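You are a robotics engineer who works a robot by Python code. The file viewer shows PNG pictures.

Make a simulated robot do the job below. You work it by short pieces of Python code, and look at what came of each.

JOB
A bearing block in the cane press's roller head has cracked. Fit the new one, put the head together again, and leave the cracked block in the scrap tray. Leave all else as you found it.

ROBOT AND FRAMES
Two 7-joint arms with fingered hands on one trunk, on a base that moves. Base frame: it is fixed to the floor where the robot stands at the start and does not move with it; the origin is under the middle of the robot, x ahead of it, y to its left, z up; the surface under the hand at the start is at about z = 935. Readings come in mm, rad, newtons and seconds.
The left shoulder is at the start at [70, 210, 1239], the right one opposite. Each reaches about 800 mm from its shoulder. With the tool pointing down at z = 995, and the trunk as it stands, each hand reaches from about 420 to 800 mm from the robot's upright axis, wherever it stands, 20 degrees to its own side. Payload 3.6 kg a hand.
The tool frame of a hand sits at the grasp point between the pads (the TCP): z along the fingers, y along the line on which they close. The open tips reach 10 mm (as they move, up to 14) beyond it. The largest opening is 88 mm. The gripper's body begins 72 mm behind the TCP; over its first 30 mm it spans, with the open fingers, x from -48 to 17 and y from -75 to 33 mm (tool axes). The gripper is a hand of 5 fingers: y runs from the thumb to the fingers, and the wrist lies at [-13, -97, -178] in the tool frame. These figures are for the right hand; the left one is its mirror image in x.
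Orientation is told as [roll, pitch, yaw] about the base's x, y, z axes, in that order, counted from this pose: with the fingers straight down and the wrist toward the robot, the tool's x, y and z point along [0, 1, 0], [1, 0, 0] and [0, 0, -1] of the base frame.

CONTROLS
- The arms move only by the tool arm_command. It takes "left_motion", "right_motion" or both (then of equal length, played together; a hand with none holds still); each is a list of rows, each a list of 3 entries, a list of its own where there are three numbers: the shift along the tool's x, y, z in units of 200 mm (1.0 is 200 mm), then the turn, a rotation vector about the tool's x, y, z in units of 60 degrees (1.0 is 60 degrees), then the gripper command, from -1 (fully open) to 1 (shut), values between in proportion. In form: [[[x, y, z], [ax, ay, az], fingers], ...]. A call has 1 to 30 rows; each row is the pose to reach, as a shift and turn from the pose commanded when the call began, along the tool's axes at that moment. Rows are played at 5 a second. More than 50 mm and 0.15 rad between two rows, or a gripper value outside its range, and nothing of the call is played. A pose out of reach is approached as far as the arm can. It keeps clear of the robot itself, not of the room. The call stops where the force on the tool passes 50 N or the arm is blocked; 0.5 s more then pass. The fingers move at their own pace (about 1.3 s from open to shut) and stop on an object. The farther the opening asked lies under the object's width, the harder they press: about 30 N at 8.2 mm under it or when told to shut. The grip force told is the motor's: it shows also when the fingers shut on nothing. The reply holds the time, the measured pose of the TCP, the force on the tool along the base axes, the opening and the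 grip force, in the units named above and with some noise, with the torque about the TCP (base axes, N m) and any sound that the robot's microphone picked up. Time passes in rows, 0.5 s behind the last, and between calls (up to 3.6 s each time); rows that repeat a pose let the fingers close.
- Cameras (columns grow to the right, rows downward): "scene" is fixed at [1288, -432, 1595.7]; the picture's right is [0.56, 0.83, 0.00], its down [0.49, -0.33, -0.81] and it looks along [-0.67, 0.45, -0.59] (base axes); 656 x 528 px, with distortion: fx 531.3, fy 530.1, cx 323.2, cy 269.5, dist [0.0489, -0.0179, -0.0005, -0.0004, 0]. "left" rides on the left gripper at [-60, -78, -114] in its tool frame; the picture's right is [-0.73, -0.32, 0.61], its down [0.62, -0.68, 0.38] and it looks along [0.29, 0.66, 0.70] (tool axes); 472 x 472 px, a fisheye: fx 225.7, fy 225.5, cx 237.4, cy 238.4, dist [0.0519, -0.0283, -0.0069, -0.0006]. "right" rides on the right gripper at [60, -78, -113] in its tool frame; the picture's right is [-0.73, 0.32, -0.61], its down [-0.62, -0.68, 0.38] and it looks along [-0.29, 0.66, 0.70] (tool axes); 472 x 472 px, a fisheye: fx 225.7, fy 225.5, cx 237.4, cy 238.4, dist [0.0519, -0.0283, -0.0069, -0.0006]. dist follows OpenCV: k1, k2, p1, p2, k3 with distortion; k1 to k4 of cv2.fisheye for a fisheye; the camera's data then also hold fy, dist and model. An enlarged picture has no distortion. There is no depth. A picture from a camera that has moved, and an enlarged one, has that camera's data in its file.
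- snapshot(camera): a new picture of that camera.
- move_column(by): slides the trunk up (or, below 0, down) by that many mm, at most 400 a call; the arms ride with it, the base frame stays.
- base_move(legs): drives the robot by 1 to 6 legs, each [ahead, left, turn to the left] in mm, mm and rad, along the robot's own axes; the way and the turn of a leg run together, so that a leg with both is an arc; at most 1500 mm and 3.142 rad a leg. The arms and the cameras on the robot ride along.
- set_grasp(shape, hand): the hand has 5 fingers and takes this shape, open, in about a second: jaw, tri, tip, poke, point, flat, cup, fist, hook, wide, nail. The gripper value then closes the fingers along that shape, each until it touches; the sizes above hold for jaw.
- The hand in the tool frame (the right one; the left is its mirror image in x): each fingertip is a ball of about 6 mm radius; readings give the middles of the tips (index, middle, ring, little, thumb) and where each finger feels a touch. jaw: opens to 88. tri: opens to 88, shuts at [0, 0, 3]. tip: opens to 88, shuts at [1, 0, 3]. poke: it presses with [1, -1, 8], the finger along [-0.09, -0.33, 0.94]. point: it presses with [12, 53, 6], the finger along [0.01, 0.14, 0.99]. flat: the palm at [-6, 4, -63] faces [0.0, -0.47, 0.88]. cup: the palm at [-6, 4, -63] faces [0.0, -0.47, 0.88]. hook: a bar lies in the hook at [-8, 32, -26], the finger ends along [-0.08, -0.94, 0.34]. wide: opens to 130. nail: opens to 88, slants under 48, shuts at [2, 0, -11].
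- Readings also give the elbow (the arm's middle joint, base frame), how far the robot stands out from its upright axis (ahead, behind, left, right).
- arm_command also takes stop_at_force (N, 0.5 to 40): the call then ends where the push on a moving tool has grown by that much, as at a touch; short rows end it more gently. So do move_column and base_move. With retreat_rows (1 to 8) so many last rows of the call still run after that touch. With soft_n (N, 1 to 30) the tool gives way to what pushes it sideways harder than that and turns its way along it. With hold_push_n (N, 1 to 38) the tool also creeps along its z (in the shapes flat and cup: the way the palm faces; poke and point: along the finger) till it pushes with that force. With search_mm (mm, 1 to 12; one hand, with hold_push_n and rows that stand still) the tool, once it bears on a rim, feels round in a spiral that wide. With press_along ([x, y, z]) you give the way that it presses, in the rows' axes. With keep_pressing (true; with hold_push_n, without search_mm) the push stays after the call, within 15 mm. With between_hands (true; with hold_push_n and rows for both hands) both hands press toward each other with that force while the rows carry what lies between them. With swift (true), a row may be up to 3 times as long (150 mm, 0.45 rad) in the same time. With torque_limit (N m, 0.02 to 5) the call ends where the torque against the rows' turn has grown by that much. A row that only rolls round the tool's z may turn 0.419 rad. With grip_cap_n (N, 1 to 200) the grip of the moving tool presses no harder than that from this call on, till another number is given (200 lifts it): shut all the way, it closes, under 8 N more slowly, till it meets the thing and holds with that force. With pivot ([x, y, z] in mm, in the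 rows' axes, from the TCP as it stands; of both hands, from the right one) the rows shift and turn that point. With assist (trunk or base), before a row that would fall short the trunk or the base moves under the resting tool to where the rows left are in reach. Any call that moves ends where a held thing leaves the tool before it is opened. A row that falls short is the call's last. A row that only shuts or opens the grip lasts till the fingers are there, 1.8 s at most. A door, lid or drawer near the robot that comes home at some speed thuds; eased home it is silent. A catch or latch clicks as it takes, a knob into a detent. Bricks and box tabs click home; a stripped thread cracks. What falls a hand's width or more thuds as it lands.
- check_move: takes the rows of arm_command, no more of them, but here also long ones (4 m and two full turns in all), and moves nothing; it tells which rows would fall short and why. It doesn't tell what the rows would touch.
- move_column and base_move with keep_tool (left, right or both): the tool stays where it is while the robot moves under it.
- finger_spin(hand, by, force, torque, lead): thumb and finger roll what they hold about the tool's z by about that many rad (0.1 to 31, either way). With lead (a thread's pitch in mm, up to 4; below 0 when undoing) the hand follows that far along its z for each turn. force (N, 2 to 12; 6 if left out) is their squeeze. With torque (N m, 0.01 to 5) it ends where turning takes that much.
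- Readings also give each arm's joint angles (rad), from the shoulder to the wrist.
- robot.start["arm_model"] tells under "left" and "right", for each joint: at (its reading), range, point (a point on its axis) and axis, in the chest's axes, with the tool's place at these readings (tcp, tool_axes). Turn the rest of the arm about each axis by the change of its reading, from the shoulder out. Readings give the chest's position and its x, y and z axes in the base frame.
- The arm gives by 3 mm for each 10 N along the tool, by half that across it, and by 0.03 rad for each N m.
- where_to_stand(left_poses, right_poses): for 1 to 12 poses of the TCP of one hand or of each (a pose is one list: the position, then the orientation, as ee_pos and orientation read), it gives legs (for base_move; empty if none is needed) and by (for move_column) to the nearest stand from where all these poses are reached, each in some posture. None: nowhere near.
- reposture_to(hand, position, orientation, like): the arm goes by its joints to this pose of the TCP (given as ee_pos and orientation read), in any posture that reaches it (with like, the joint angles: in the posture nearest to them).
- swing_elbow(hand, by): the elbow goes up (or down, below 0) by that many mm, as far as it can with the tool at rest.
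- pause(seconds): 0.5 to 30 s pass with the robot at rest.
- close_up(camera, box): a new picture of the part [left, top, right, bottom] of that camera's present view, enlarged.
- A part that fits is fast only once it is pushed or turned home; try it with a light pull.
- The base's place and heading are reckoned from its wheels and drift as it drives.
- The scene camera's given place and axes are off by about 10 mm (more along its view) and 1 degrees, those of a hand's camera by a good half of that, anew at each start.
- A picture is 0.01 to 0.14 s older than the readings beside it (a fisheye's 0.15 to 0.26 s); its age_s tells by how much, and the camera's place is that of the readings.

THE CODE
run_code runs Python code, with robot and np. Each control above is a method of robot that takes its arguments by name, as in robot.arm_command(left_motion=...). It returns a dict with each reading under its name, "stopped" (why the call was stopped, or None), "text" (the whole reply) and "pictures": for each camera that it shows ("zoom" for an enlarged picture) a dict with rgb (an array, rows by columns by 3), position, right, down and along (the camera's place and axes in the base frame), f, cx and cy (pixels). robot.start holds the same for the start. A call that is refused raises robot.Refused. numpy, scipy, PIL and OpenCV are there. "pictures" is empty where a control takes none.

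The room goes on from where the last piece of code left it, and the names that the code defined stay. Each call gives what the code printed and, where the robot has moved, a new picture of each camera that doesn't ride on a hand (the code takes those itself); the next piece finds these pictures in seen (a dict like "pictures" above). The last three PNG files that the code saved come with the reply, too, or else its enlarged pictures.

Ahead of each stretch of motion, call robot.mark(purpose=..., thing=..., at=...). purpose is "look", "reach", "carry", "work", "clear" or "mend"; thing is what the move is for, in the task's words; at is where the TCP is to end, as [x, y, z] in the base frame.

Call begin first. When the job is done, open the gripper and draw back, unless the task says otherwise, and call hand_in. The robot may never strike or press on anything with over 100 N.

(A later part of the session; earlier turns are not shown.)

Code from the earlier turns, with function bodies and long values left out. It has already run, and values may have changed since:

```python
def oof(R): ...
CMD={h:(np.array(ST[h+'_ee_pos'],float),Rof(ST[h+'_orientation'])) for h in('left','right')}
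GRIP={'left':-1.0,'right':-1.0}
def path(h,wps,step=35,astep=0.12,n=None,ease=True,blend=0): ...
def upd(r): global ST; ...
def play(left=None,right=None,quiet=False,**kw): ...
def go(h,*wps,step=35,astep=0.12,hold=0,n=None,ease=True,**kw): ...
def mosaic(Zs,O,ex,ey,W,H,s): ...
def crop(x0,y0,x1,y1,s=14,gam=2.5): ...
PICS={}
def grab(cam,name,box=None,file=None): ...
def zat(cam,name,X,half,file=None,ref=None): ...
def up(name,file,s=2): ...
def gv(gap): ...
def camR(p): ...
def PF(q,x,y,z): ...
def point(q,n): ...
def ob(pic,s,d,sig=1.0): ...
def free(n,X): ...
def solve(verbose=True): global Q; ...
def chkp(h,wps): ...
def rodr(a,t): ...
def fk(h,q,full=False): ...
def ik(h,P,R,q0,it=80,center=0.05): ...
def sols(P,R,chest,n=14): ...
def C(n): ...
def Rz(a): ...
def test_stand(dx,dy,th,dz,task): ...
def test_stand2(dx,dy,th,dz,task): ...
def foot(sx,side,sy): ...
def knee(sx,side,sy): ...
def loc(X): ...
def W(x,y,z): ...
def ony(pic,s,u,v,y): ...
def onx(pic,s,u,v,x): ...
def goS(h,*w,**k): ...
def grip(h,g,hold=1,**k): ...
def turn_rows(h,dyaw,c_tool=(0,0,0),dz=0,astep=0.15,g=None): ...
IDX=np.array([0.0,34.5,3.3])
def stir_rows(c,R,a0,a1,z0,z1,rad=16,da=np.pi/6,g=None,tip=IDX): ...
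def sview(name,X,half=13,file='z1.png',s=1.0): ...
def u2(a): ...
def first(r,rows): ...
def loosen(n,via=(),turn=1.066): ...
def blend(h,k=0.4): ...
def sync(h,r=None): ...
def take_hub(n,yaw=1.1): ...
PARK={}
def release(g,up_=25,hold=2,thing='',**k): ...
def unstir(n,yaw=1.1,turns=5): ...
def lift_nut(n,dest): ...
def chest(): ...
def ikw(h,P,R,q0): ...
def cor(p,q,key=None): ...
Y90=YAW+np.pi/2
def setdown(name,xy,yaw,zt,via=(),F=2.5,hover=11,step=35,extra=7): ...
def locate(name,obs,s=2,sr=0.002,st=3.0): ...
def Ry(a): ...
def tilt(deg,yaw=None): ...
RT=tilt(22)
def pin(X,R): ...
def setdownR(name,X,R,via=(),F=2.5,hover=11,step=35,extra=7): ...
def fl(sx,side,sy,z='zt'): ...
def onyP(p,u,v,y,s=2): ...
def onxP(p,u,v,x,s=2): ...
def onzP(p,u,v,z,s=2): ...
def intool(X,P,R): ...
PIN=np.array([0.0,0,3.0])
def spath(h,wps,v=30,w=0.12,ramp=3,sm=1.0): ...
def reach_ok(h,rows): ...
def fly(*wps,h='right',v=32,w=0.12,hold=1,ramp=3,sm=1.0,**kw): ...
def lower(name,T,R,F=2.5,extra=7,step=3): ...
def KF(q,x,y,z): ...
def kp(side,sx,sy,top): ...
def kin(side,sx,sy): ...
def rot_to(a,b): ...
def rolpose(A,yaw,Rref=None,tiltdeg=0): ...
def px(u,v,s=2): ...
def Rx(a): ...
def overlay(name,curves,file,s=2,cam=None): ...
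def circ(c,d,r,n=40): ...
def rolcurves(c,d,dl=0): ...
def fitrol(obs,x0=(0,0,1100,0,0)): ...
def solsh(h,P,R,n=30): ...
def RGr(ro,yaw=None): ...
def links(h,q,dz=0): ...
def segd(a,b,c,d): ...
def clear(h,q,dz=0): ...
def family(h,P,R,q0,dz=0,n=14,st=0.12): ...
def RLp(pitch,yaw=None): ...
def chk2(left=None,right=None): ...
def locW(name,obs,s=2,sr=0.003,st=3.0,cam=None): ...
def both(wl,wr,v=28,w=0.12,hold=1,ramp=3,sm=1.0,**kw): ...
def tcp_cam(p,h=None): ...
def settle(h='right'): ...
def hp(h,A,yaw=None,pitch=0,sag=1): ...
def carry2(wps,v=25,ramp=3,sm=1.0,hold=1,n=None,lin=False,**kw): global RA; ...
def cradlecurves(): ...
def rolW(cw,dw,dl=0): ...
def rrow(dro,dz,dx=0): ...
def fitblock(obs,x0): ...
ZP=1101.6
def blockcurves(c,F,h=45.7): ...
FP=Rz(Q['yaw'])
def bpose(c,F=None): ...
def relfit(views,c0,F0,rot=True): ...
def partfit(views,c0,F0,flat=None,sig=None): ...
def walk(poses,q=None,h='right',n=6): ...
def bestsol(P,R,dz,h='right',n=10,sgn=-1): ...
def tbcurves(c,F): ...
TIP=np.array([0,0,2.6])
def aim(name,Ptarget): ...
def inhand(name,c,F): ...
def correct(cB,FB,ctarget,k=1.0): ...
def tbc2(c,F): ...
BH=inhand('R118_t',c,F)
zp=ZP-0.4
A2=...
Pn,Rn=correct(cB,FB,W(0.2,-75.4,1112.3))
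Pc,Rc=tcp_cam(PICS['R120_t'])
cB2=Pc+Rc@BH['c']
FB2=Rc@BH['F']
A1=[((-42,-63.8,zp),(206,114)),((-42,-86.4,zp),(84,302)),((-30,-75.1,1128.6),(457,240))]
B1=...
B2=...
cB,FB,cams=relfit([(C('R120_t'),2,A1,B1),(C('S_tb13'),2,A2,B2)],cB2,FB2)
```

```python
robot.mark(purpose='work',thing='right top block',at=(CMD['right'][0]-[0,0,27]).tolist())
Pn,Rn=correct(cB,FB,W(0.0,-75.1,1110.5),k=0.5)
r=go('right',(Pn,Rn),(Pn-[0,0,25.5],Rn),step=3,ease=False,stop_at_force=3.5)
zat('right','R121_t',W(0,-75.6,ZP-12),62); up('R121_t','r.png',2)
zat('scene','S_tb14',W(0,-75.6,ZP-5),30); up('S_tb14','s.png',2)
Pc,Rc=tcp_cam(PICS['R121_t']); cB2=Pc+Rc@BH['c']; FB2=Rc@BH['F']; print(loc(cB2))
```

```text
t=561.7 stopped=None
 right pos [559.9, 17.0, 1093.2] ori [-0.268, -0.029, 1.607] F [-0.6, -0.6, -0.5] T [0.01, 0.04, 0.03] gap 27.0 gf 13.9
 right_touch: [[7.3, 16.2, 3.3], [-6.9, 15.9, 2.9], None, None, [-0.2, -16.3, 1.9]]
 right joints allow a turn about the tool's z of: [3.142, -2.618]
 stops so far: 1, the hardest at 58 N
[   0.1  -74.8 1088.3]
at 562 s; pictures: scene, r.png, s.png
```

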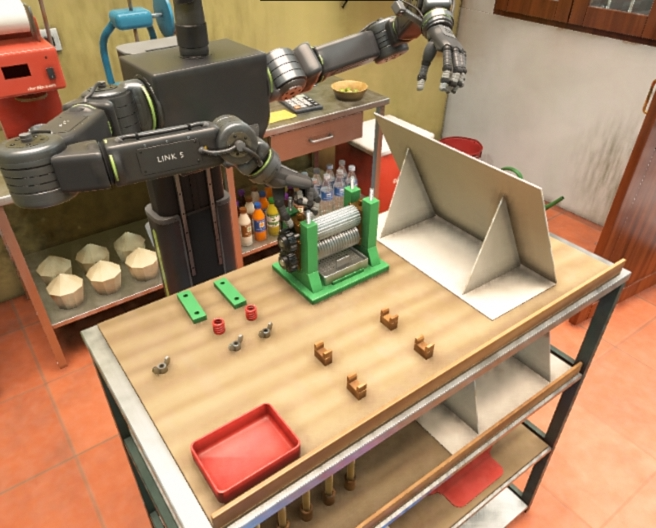

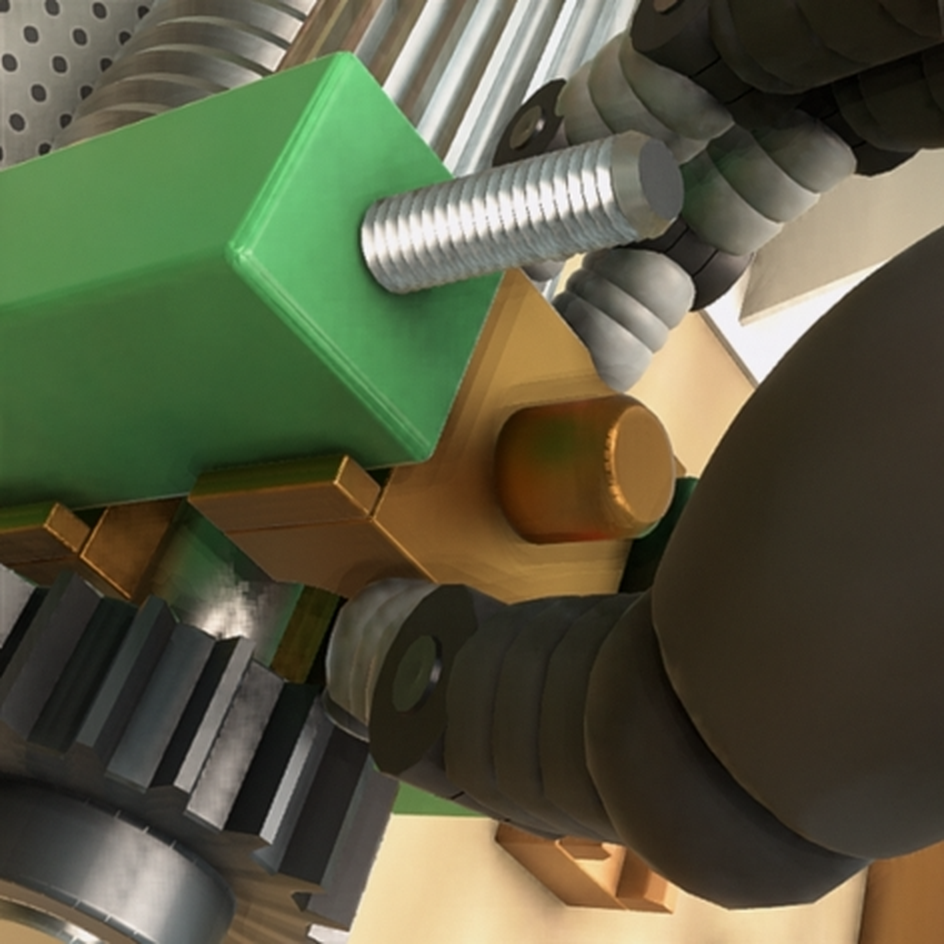

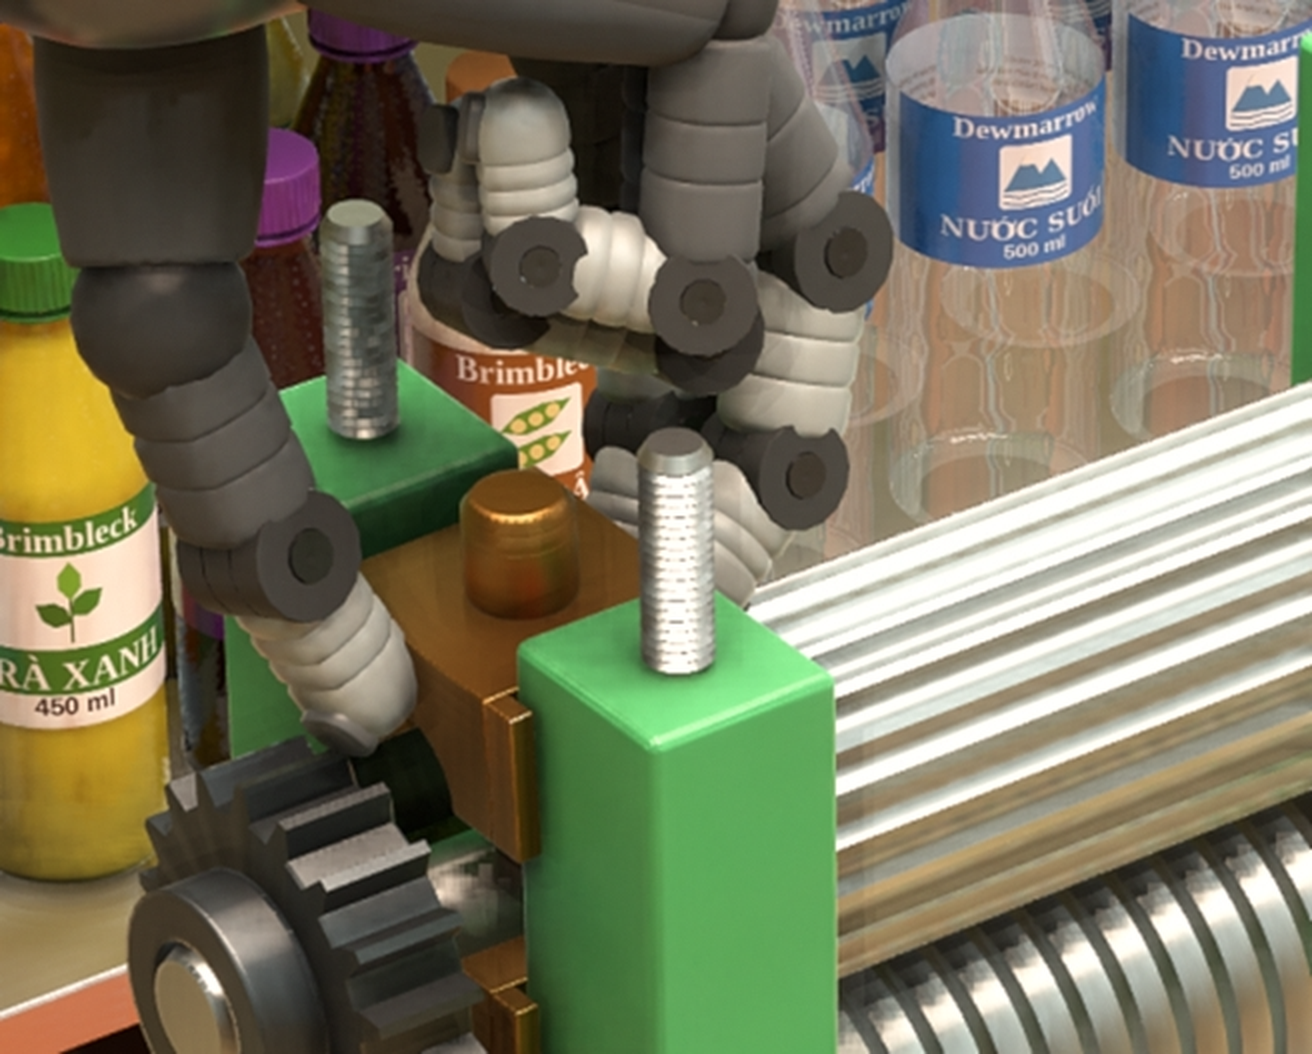

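```python
P0,R0c=CMD['right']
robot.mark(purpose='clear',thing='right top block',at=(P0+[0,0,40]).tolist())
r=play(right=[(P0,R0c,gv(23)),(P0,R0c,gv(27)),(P0,R0c,gv(30)),(P0+[0,0,0.5],R0c,gv(33)),(P0+[0,0,1],R0c,gv(36)),(P0+[0,0,2],R0c,gv(38)),(P0+[0,0,2],R0c,gv(38))],grip_cap_n=14)
zat('right','R122_t',W(0,-75.6,ZP-12),62); up('R122_t','r.png',2)
zat('scene','S_tb15',W(0,-75.6,ZP-15),30); up('S_tb15','s.png',2)
```

```text
t=563.8 stopped=None
 right pos [561.4, 16.5, 1095.0] ori [-0.268, -0.029, 1.607] F [-0.8, 0.1, -0.9] T [-0.01, -0.01, 0.01] gap 37.3 gf 0.0
 right joints allow a turn about the tool's z of: [3.142, -2.443]
 stops so far: 1, the hardest at 58 N
at 564 s; pictures: scene, r.png, s.png
```

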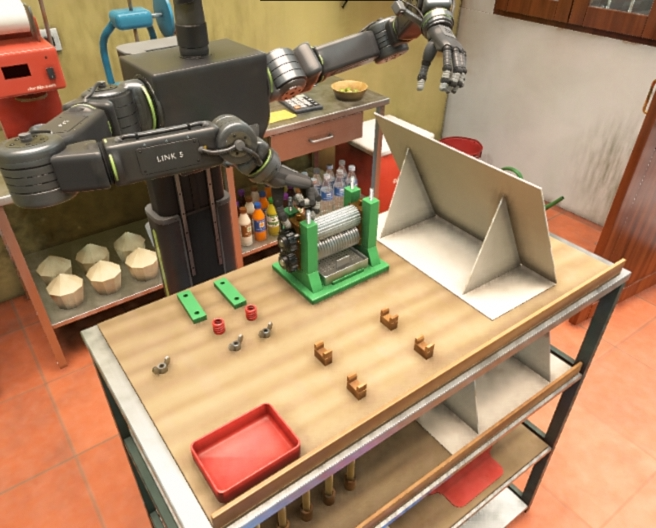

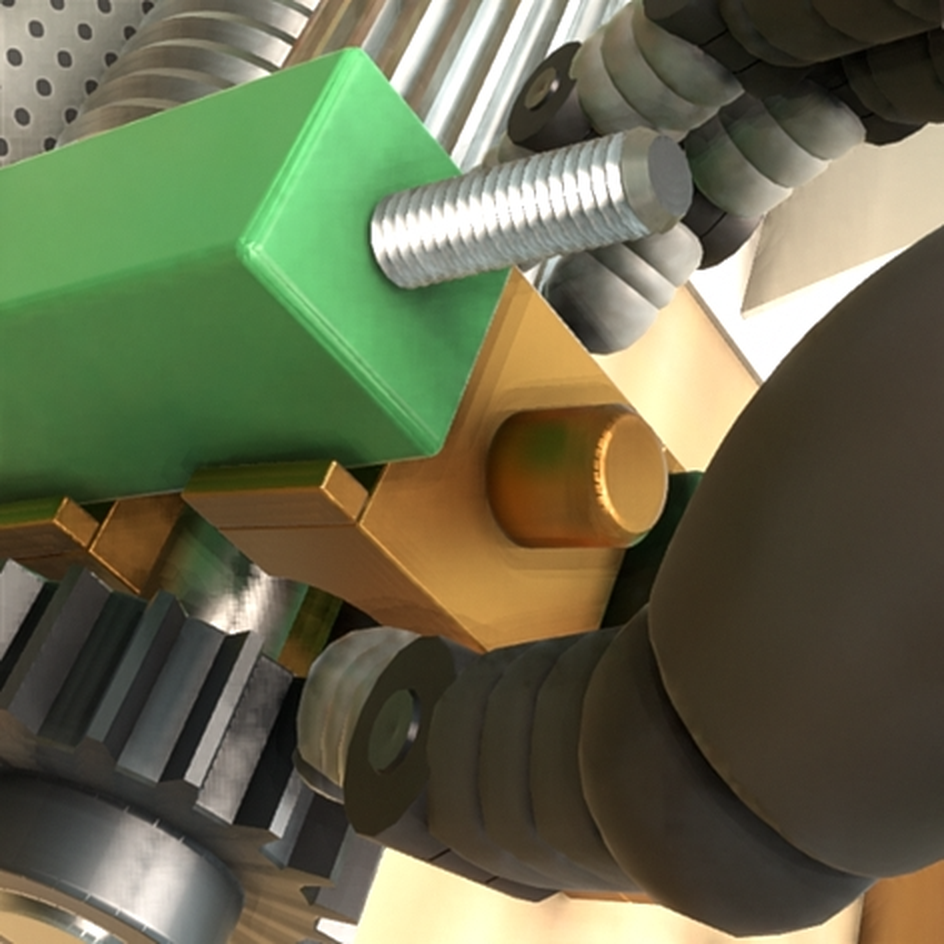

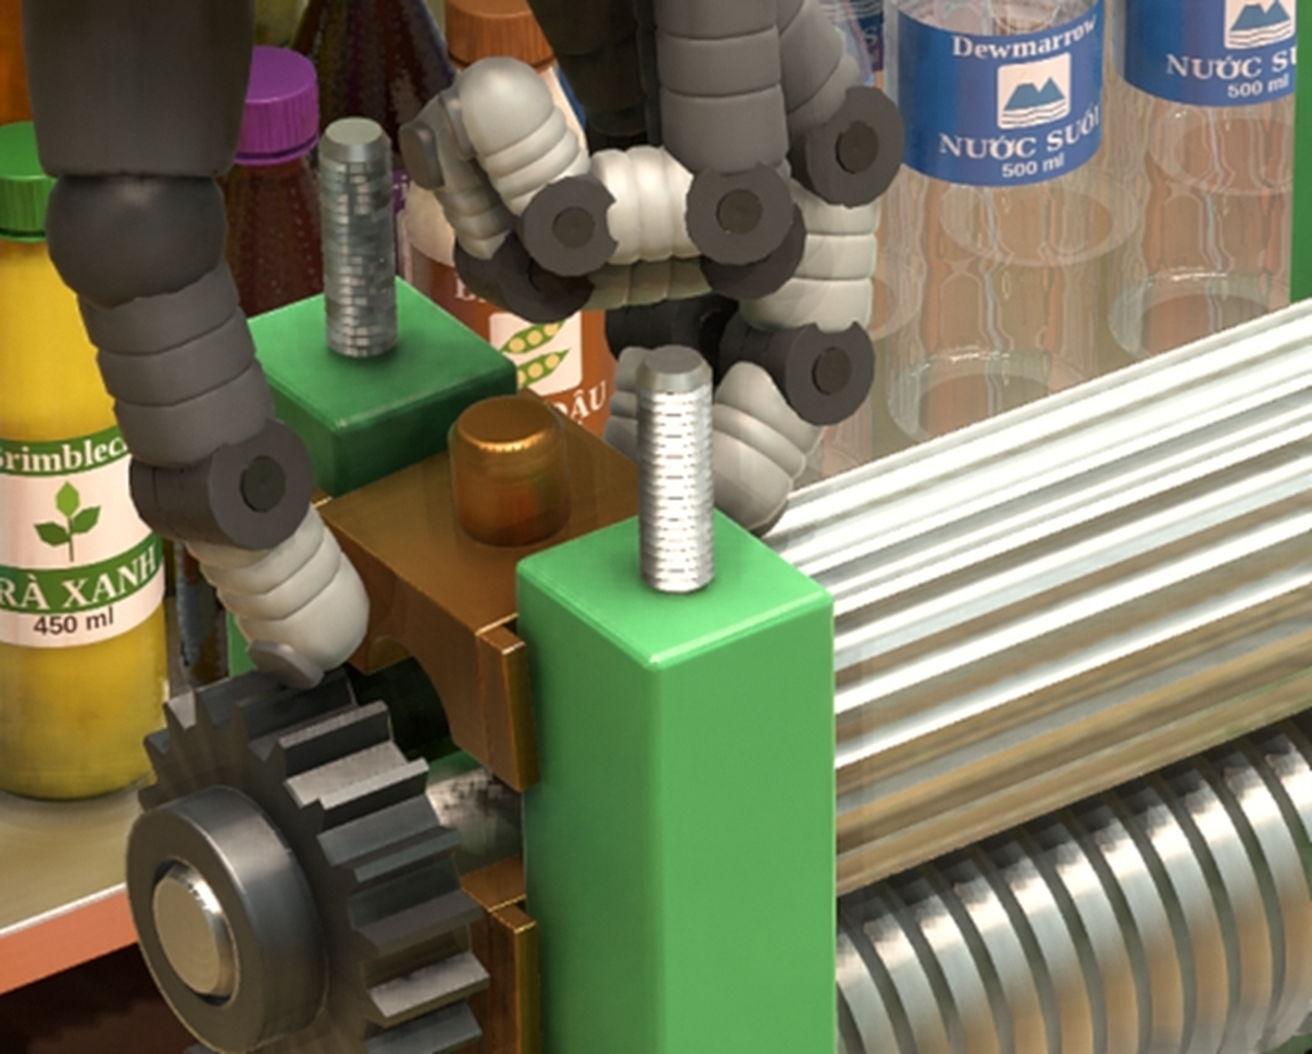

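```python
A1=[((-42,-63.8,zp),(358,47)),((-42,-86.4,zp),(241,248)),((-16.6,-86.4,zp),(437,456)),((-30,-75.1,1128.6),(670,176))]
B1=[((-20.8,-13.2,8.5),(334,460)),((-20.8,-15.8,8.5),(322,488)),((-15.85,-15.8,8.5),(358,523)),((-20.8,-13.2,-8.5),(193,468)),((-20.8,-15.8,-8.5),(181,493)),((-15.85,-15.8,-8.5),(219,528))]
A2b=[((42,-86.4,zp),(654,666)),((42,-63.8,zp),(834,599)),((30,-75.1,1128.6),(674,361)),((-30,-75.1,1128.6),(355,130)),((16.6,-86.4,zp),(518,566)),((-16.6,-86.4,zp),(331,425)),((-16.6,-63.8,zp),(515,367))]
B2=[((20.8,-15.8,8.5),(502,651)),((20.8,-13.2,8.5),(520,644)),((20.8,-15.8,-8.5),(521,789)),((15.85,-15.8,8.5),(476,631)),((-15.85,-15.8,8.5),(311,506)),((0,0,21),(504,417))]
cB,FB,cams=relfit([(C('R122_t'),2,A1,B1),(C('S_tb15'),2,A2b,B2)],cB2,FB2)
zat('left','L21_t',W(0,-62,1080),22); up('L21_t','l.png',2)
grab('right','R123'); 
zat('scene','S_tb16',W(0,-62,1080),14); up('S_tb16','s.png',2)
```

```text
part [  -0.01  -74.99 1086.6 ] rot [3.59 0.16 0.59] rms 1.42 cam shifts [array([ 0.1, -0.2, -0.6]), array([-0.6,  0.4, -0.7])]
at 564 s; pictures: l.png, s.png
```

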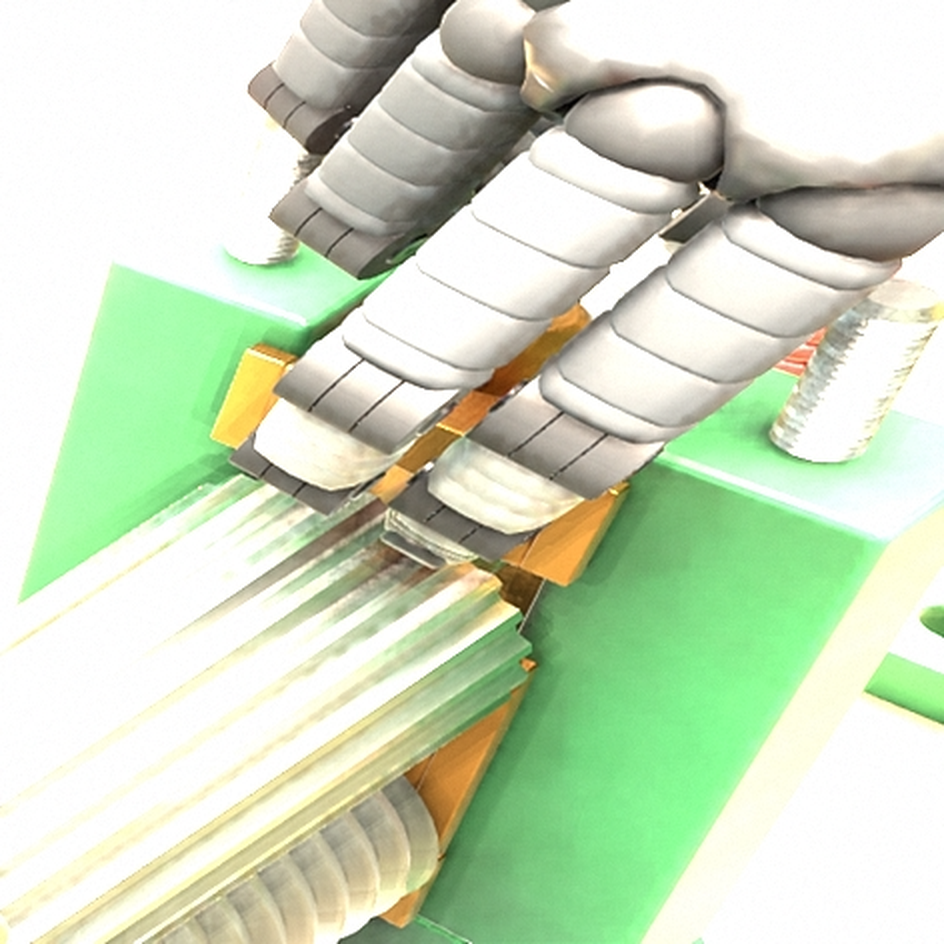

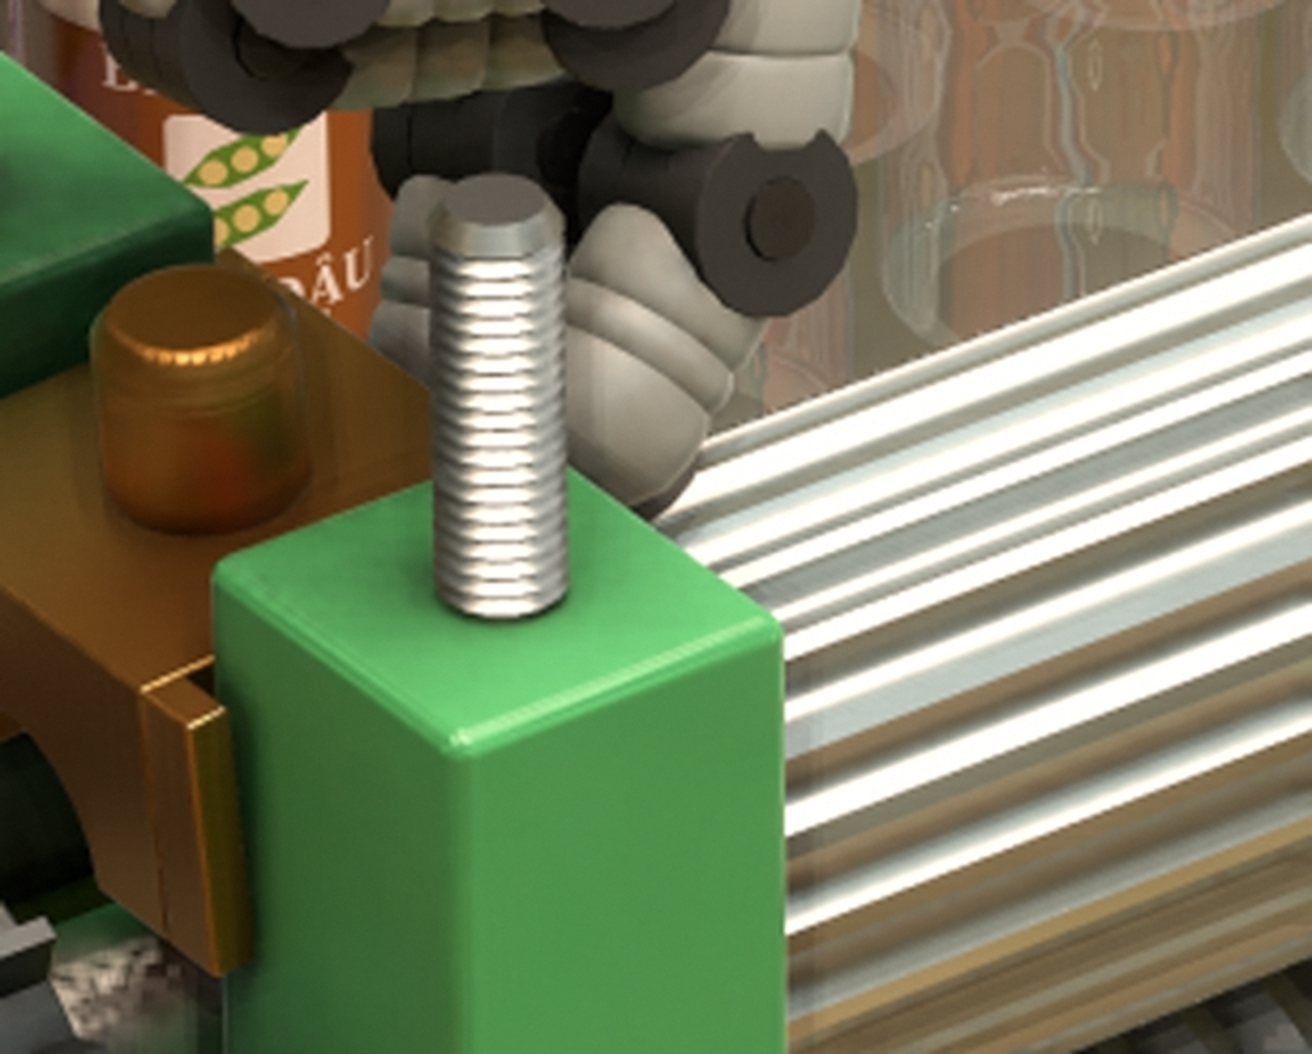

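```python
for X,u1,u2 in[((-20.8),(54,520),None),(-15.85,(88,549),None)]:
    print('hand',loc(onxP(cams[0],*u1,X)) if False else onxP(cams[0],*u1,X))
for X,u in[(20.8,(509,929)),(20.8,(528,921)),(15.85,(484,909))]:
    print('scene',onxP(cams[1],*u,X))
zat('right','R124_t',W(0,-75.6,ZP-20),110); up('R124_t','r.png',2)
```

```text
hand [ -20.8  -91.6 1060.2]
hand [ -15.8  -91.4 1059.8]
scene [  20.8  -91.2 1059.2]
scene [  20.8  -88.8 1059.3]
scene [  15.9  -91.1 1059.1]
at 564 s; pictures: r.png
```

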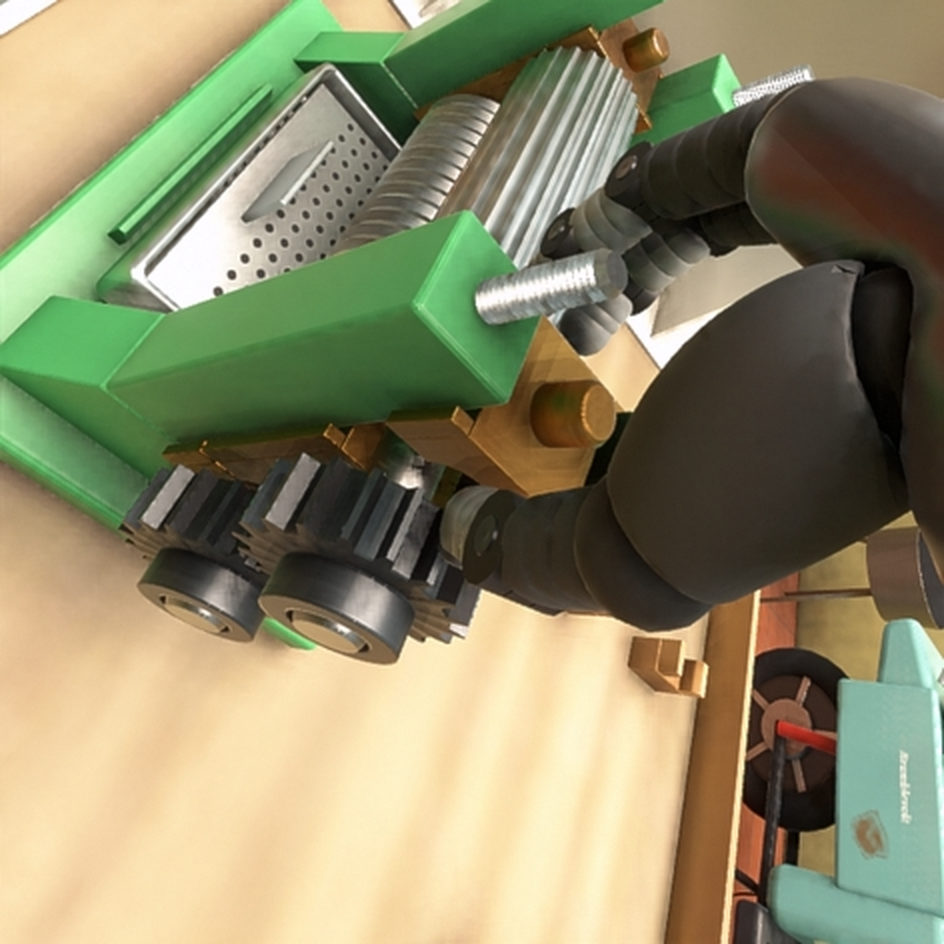

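```python
P1,R1=CMD['right']; ey=FP[:,1]
robot.mark(purpose='mend',thing='right top block',at=(P1+[0,0,-3.5]-1.7*ey).tolist())
Pg=P1+[0,0,-2.0]-0.5*ey
r=play(right=[(Pg,R1,gv(33)),(Pg,R1,gv(29)),(Pg,R1,1),(Pg,R1,1)]+[(Pg+[0,0,1.2]-0.6*ey,R1,1),(Pg+[0,0,1.2]-1.4*ey,R1,1),(Pg+[0,0,0]-1.4*ey,R1,1),(Pg+[0,0,-1.5]-1.4*ey,R1,1),(Pg+[0,0,-1.5]-1.4*ey,R1,1)],grip_cap_n=12,stop_at_force=6)
zat('right','R125_t',W(0,-75.6,ZP-12),62); up('R125_t','r.png',2)
zat('scene','S_tb17',W(0,-75.6,ZP-15),30); up('S_tb17','s.png',2)
```

```text
t=566.0 stopped=None
 right pos [561.2, 14.7, 1091.5] ori [-0.269, -0.029, 1.608] F [0.0, 2.3, -0.7] T [0.0, -0.03, 0.04] gap 28.0 gf 11.9
 right_touch: [[7.1, 17.6, 3.8], [-6.8, 16.3, 3.9], None, None, [-0.4, -14.1, 1.6]]
 right joints allow a turn about the tool's z of: [3.142, -2.618]
 stops so far: 1, the hardest at 58 N
at 566 s; pictures: scene, r.png, s.png
```

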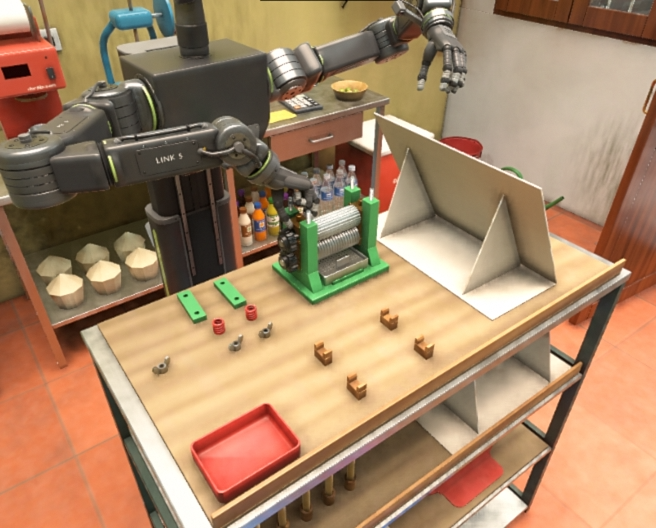

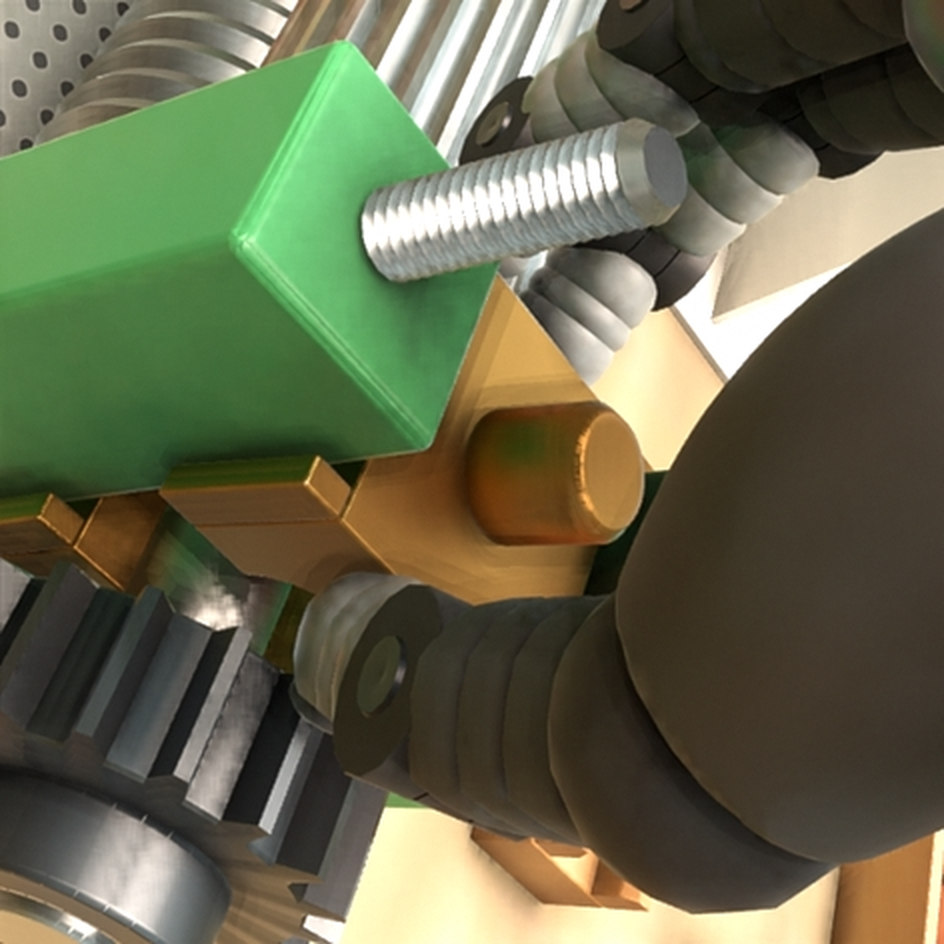

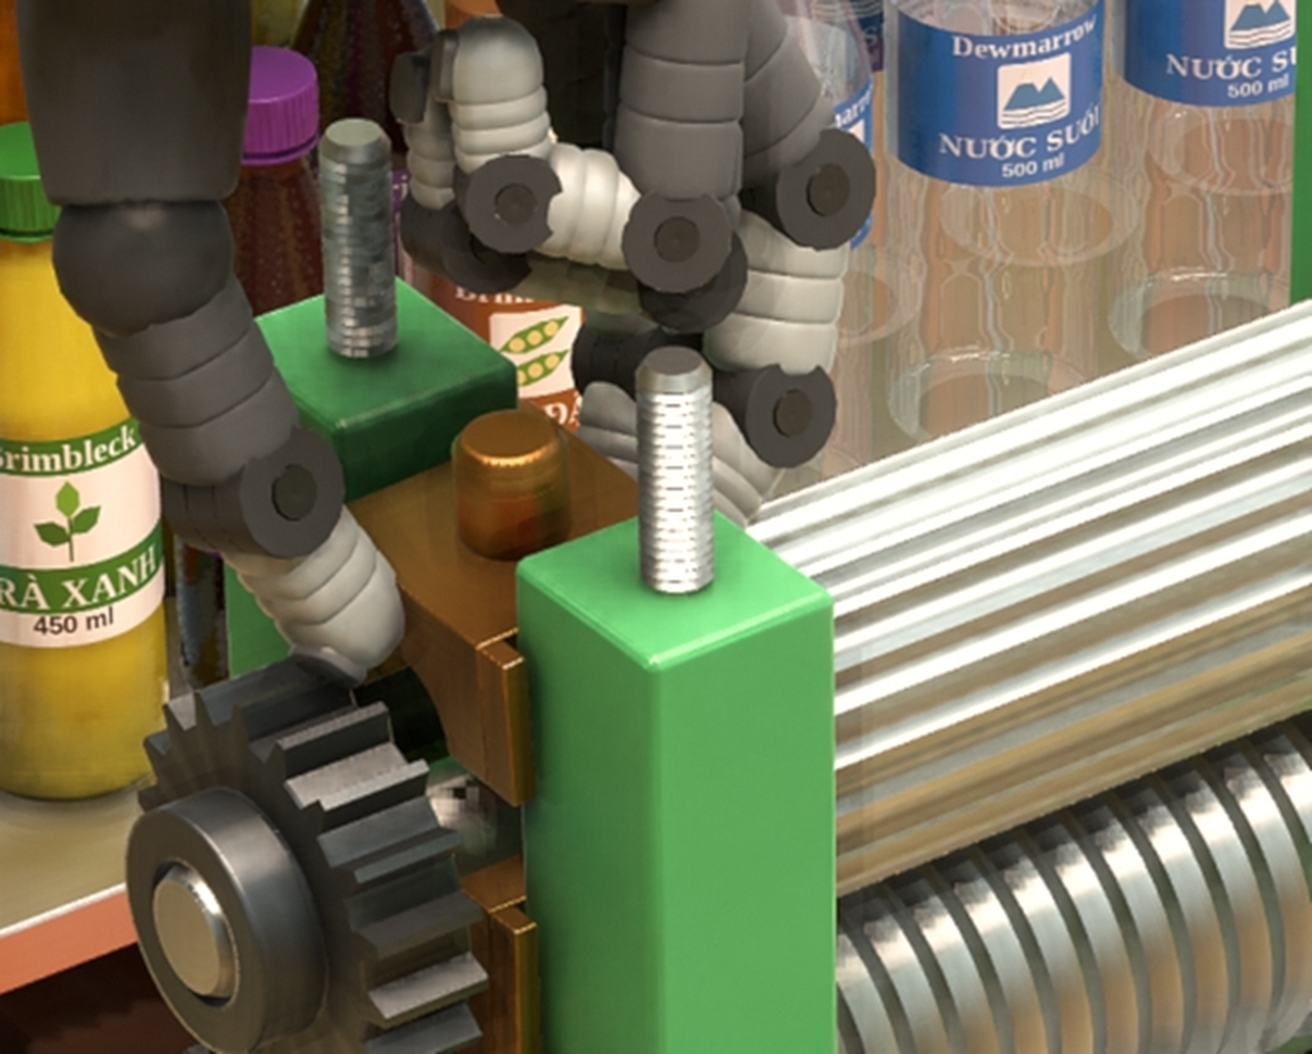

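```python
P0,R0c=CMD['right']
robot.mark(purpose='clear',thing='right top block',at=(P0+[0,0,40]).tolist())
r=play(right=[(P0,R0c,gv(25)),(P0,R0c,gv(29)),(P0+[0,0,0.7],R0c,gv(32)),(P0+[0,0,2]+0.5*ey,R0c,gv(35)),(P0+[0,0,4]+ey,R0c,gv(37)),(P0+[0,0,5]+ey,R0c,gv(38))],grip_cap_n=12)
zat('right','R126_t',W(0,-75.6,ZP-12),62); up('R126_t','r.png',2)
zat('scene','S_tb18',W(0,-75.6,ZP-15),30); up('S_tb18','s.png',2)
```

```text
t=567.9 stopped=None
 right pos [560.7, 15.8, 1096.4] ori [-0.267, -0.028, 1.607] F [-0.2, -0.6, 0.0] T [-0.02, -0.01, 0.03] gap 37.4 gf 0.0
 right joints allow a turn about the tool's z of: [3.316, -2.443]
 stops so far: 1, the hardest at 58 N
at 568 s; pictures: scene, r.png, s.png
```

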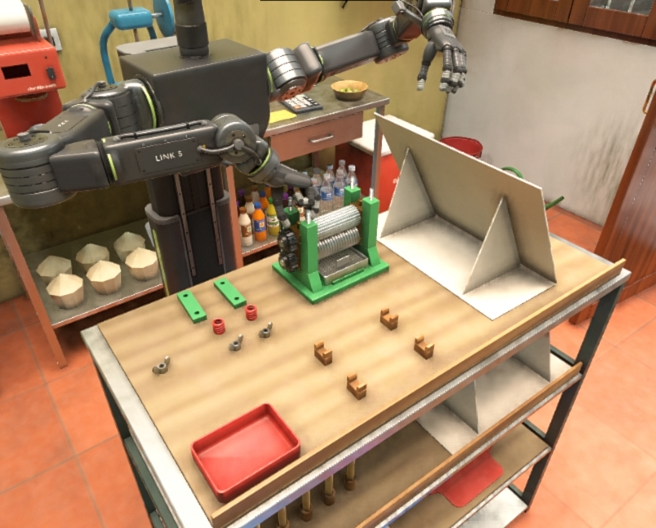

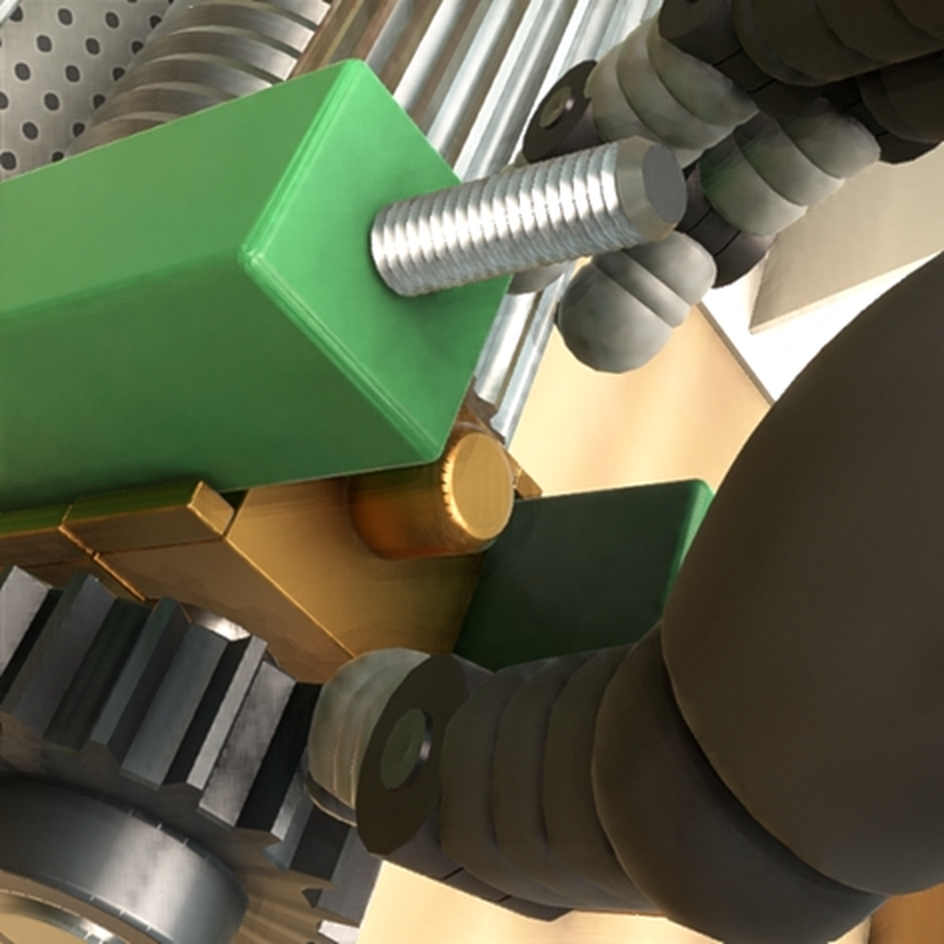

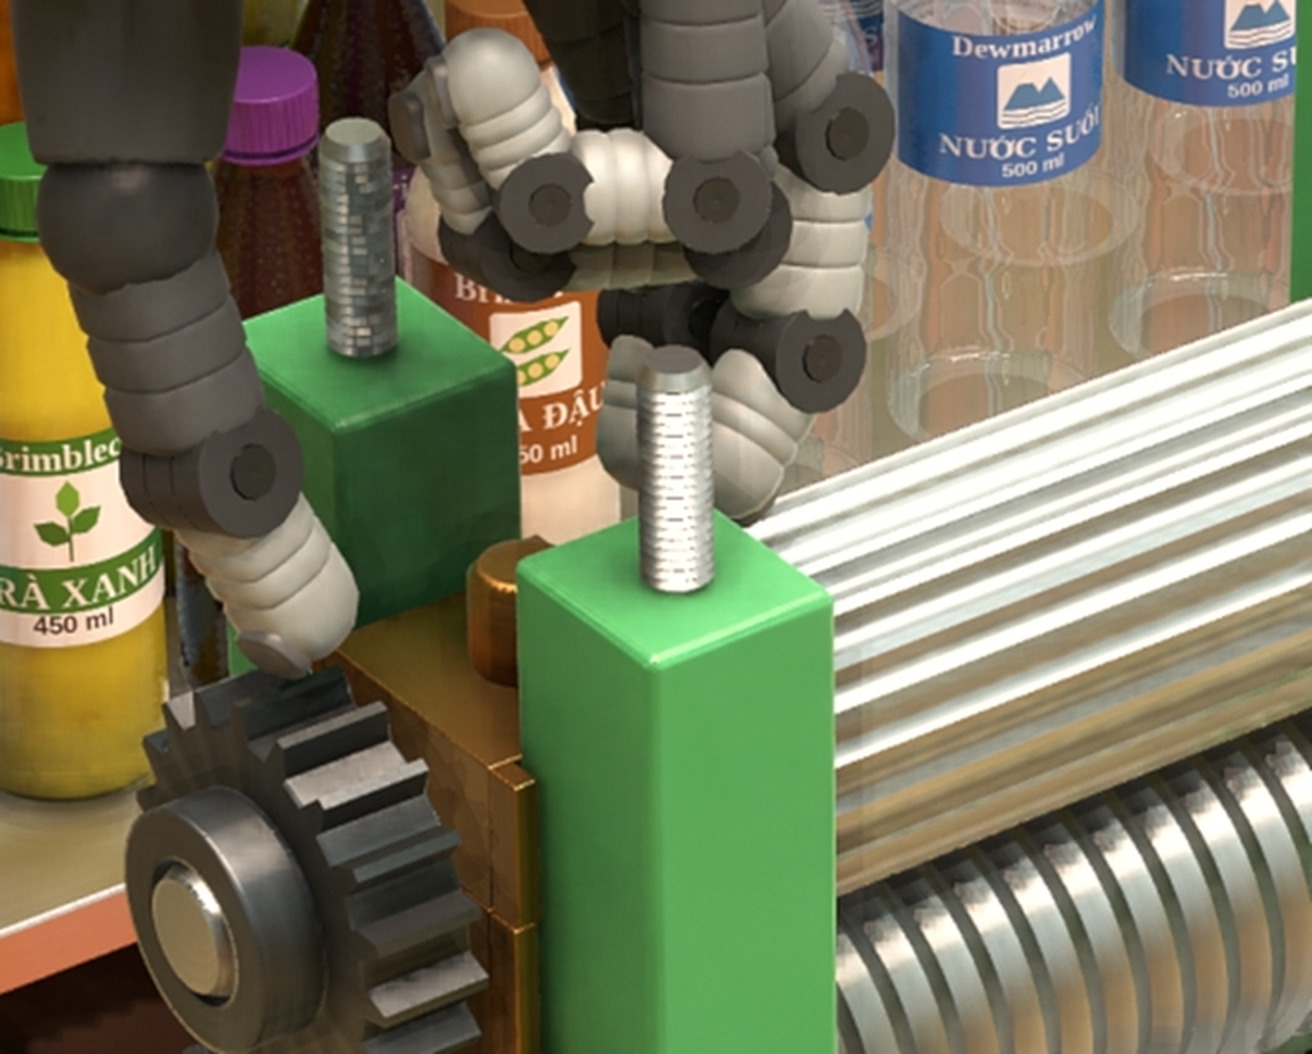

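```python
print(oof(RT),Y90)
for k,v in PARK.items():
    print(k,{kk:(np.round(vv[0],1),np.round(oof(vv[1]),3)) if isinstance(vv,tuple) else vv for kk,vv in v.items()} if isinstance(v,dict) else v)
print(TIP,PIN,IDX)
zat('scene','S_sp0',np.array([604,-150,955.]),32); 
sp={'R':np.array([604.4,-183.6,968]),'L':np.array([604.4,-118.3,968])}
overlay('S_sp0',[circ(p,np.array([0,0,1.]),r_) for p in sp.values() for r_ in(7,10.5)]+[circ(p-[0,0,25],np.array([0,0,1.]),10.5) for p in sp.values()],'s.png',2)
```

```text
[-0.38  0.    1.61] 1.6050634611184909
nutRF {'pose': (array([ 659.4, -120.6,  953.5]), array([-0. , -0. ,  0.4])), 'gap': 10.7}
nutLF {'pose': (array([ 661.2, -179.3,  953.7]), array([0. , 0. , 0.4])), 'gap': 12.3}
nutLN {'pose': (array([ 660.2, -240.2,  954.8]), array([-0. , -0. ,  0.4])), 'gap': 8.8}
capR {'pose': (array([ 515.4, -193.3,  955.2]), array([0. , 0. , 1.6])), 'cam': array([ 515.08, -194.87,  953.65]), 'gap': 19.5}
capL {'pose': (array([ 521.3, -121.4,  955.3]), array([-0.  , -0.  ,  1.61])), 'cam': array([ 519.53, -122.1 ,  954.69]), 'gap': 21.2}
sprR {'pose': (array([ 603.9, -183.9,  964.4]), array([-0.38,  0.  ,  1.61])), 'cam': array([ 602.87, -184.64,  963.96]), 'gap': 18.7}
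sprL {'pose': (array([ 602.4, -117.1,  963.6]), array([-0.39, -0.01,  1.6 ])), 'cam': array([ 602.91, -118.77,  964.12]), 'gap': 18.7}
tbR {'pose': (array([ 598. , -267. ,  968.2]), array([-0.38, -0.  ,  1.6 ])), 'cam': array([ 597.77, -268.06,  966.58]), 'gap': 0.0}
tbL {'pose': (array([ 716.3, -249.2,  972.2]), array([-0.39,  0.  ,  1.61])), 'cam': array([ 716.66, -250.46,  972.07]), 'gap': 13.2}
[0.  0.  2.6] [0. 0. 3.] [ 0.  34.5  3.3]
at 568 s; pictures: s.png
```

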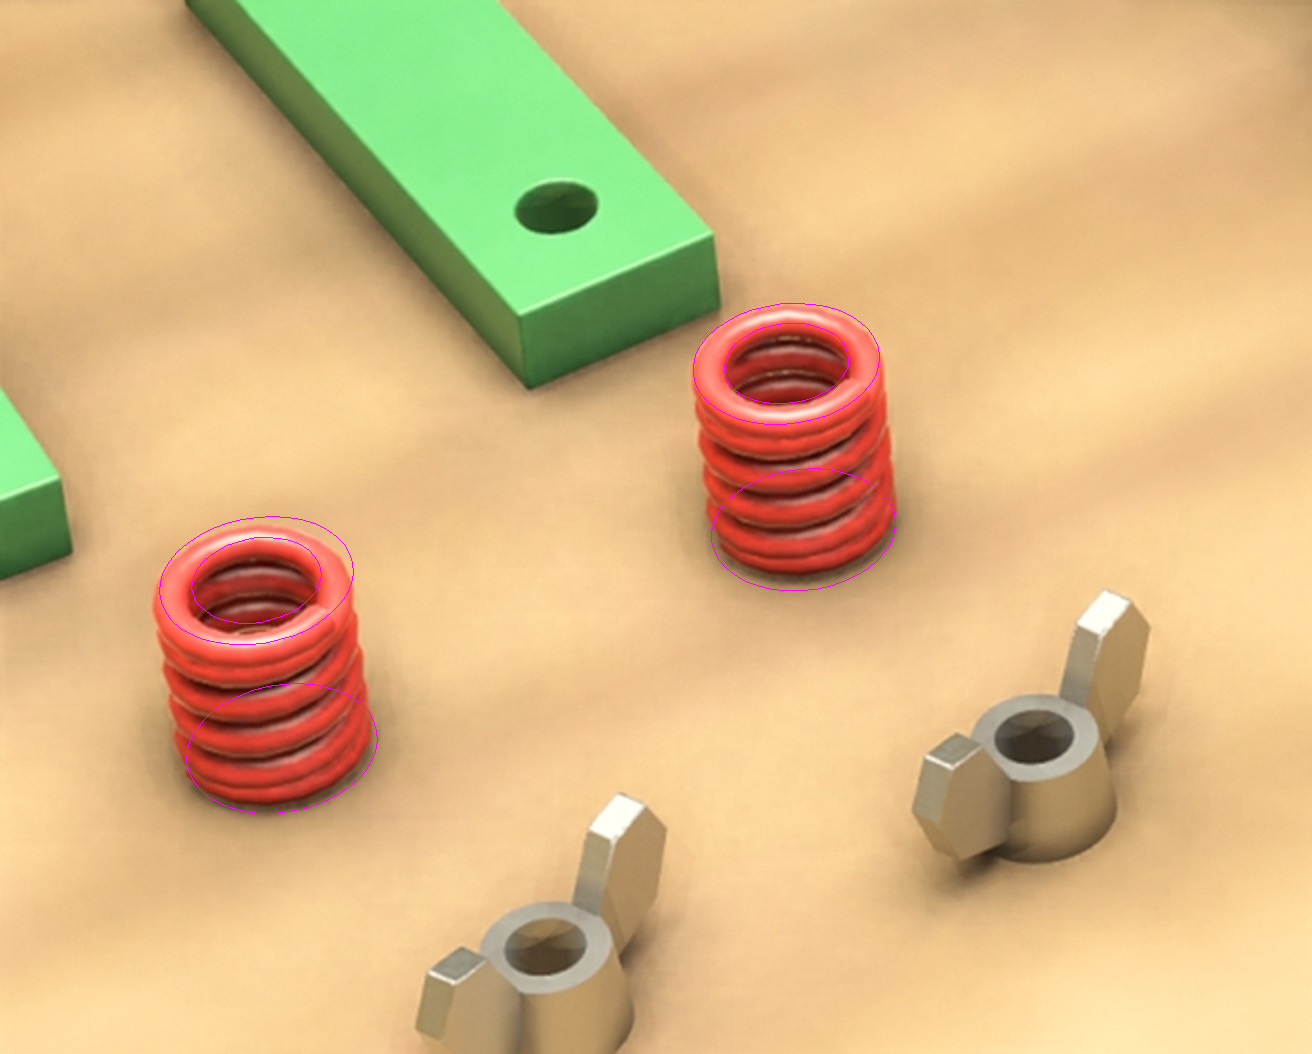

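```python
SL=np.array([604.0,-118.5,943.]); SR=np.array([604.6,-184.2,943.])
TS=pin(SL+[0,0,18.3],RT); print(TS)
P0,R0c=CMD['right']
robot.mark(purpose='reach',thing='left spring',at=TS.tolist())
r=fly((P0+[0,0,52],R0c),(np.array([590,-85,1140.]),RT),(TS+[0,-4,90],RT),(TS+[0,0,42],RT),v=32,hold=0)
r=upd(robot.set_grasp(shape='tip',hand='right')); GRIP['right']=-1.0
settle('right')
r=play(right=path('right',[(TS+[0,0,34],RT,gv(55)),(TS+[0,0,16],RT,gv(38)),(TS,RT,gv(33))],step=7)+[(TS,RT,gv(33))]*2,grip_cap_n=6)
zat('right','R127_t',SL+[0,0,14],50)
Pc,Rc=tcp_cam(PICS['R127_t']); print(Pc,r['right_fingertips'])
Z=np.array([0,0,1.])
overlay('R127_t',[circ(SL+[0,0,z],Z,r_) for z,r_ in((25,7),(23.3,10.5),(1.7,10.5))],'r.png',2)
```

```text
[ 602.88 -118.54  964.08]
t=570.9 stopped=None
 right pos [602.0, -118.0, 1006.5] ori [-0.383, -0.001, 1.605] F [0.5, 0.1, 0.2] T [-0.02, 0.01, -0.03] gap 37.4 gf 0.1
 right joints allow a turn about the tool's z of: [1.396, -3.316]
 stops so far: 1, the hardest at 58 N
t=574.1 stopped=None
 right pos [603.1, -120.5, 962.8] ori [-0.383, -0.001, 1.605] F [0.0, -0.7, -0.6] T [-0.01, 0.0, -0.01] gap 32.6 gf 0.1
 left_mean force: [0.15, 0.25, 0.16]
 right_mean force: [0.41, 0.3, -0.15]
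 right joints allow a turn about the tool's z of: [1.571, -3.491]
 stops so far: 1, the hardest at 58 N
[ 602.4  -119.62  963.02] [[0.0, 23.0, 2.9], [-7.4, -3.4, -40.1], [-20.7, -5.7, -46.7], [-31.3, -7.6, -52.2], [-0.4, -22.6, 2.4]]
at 574 s; pictures: scene, r.png
```

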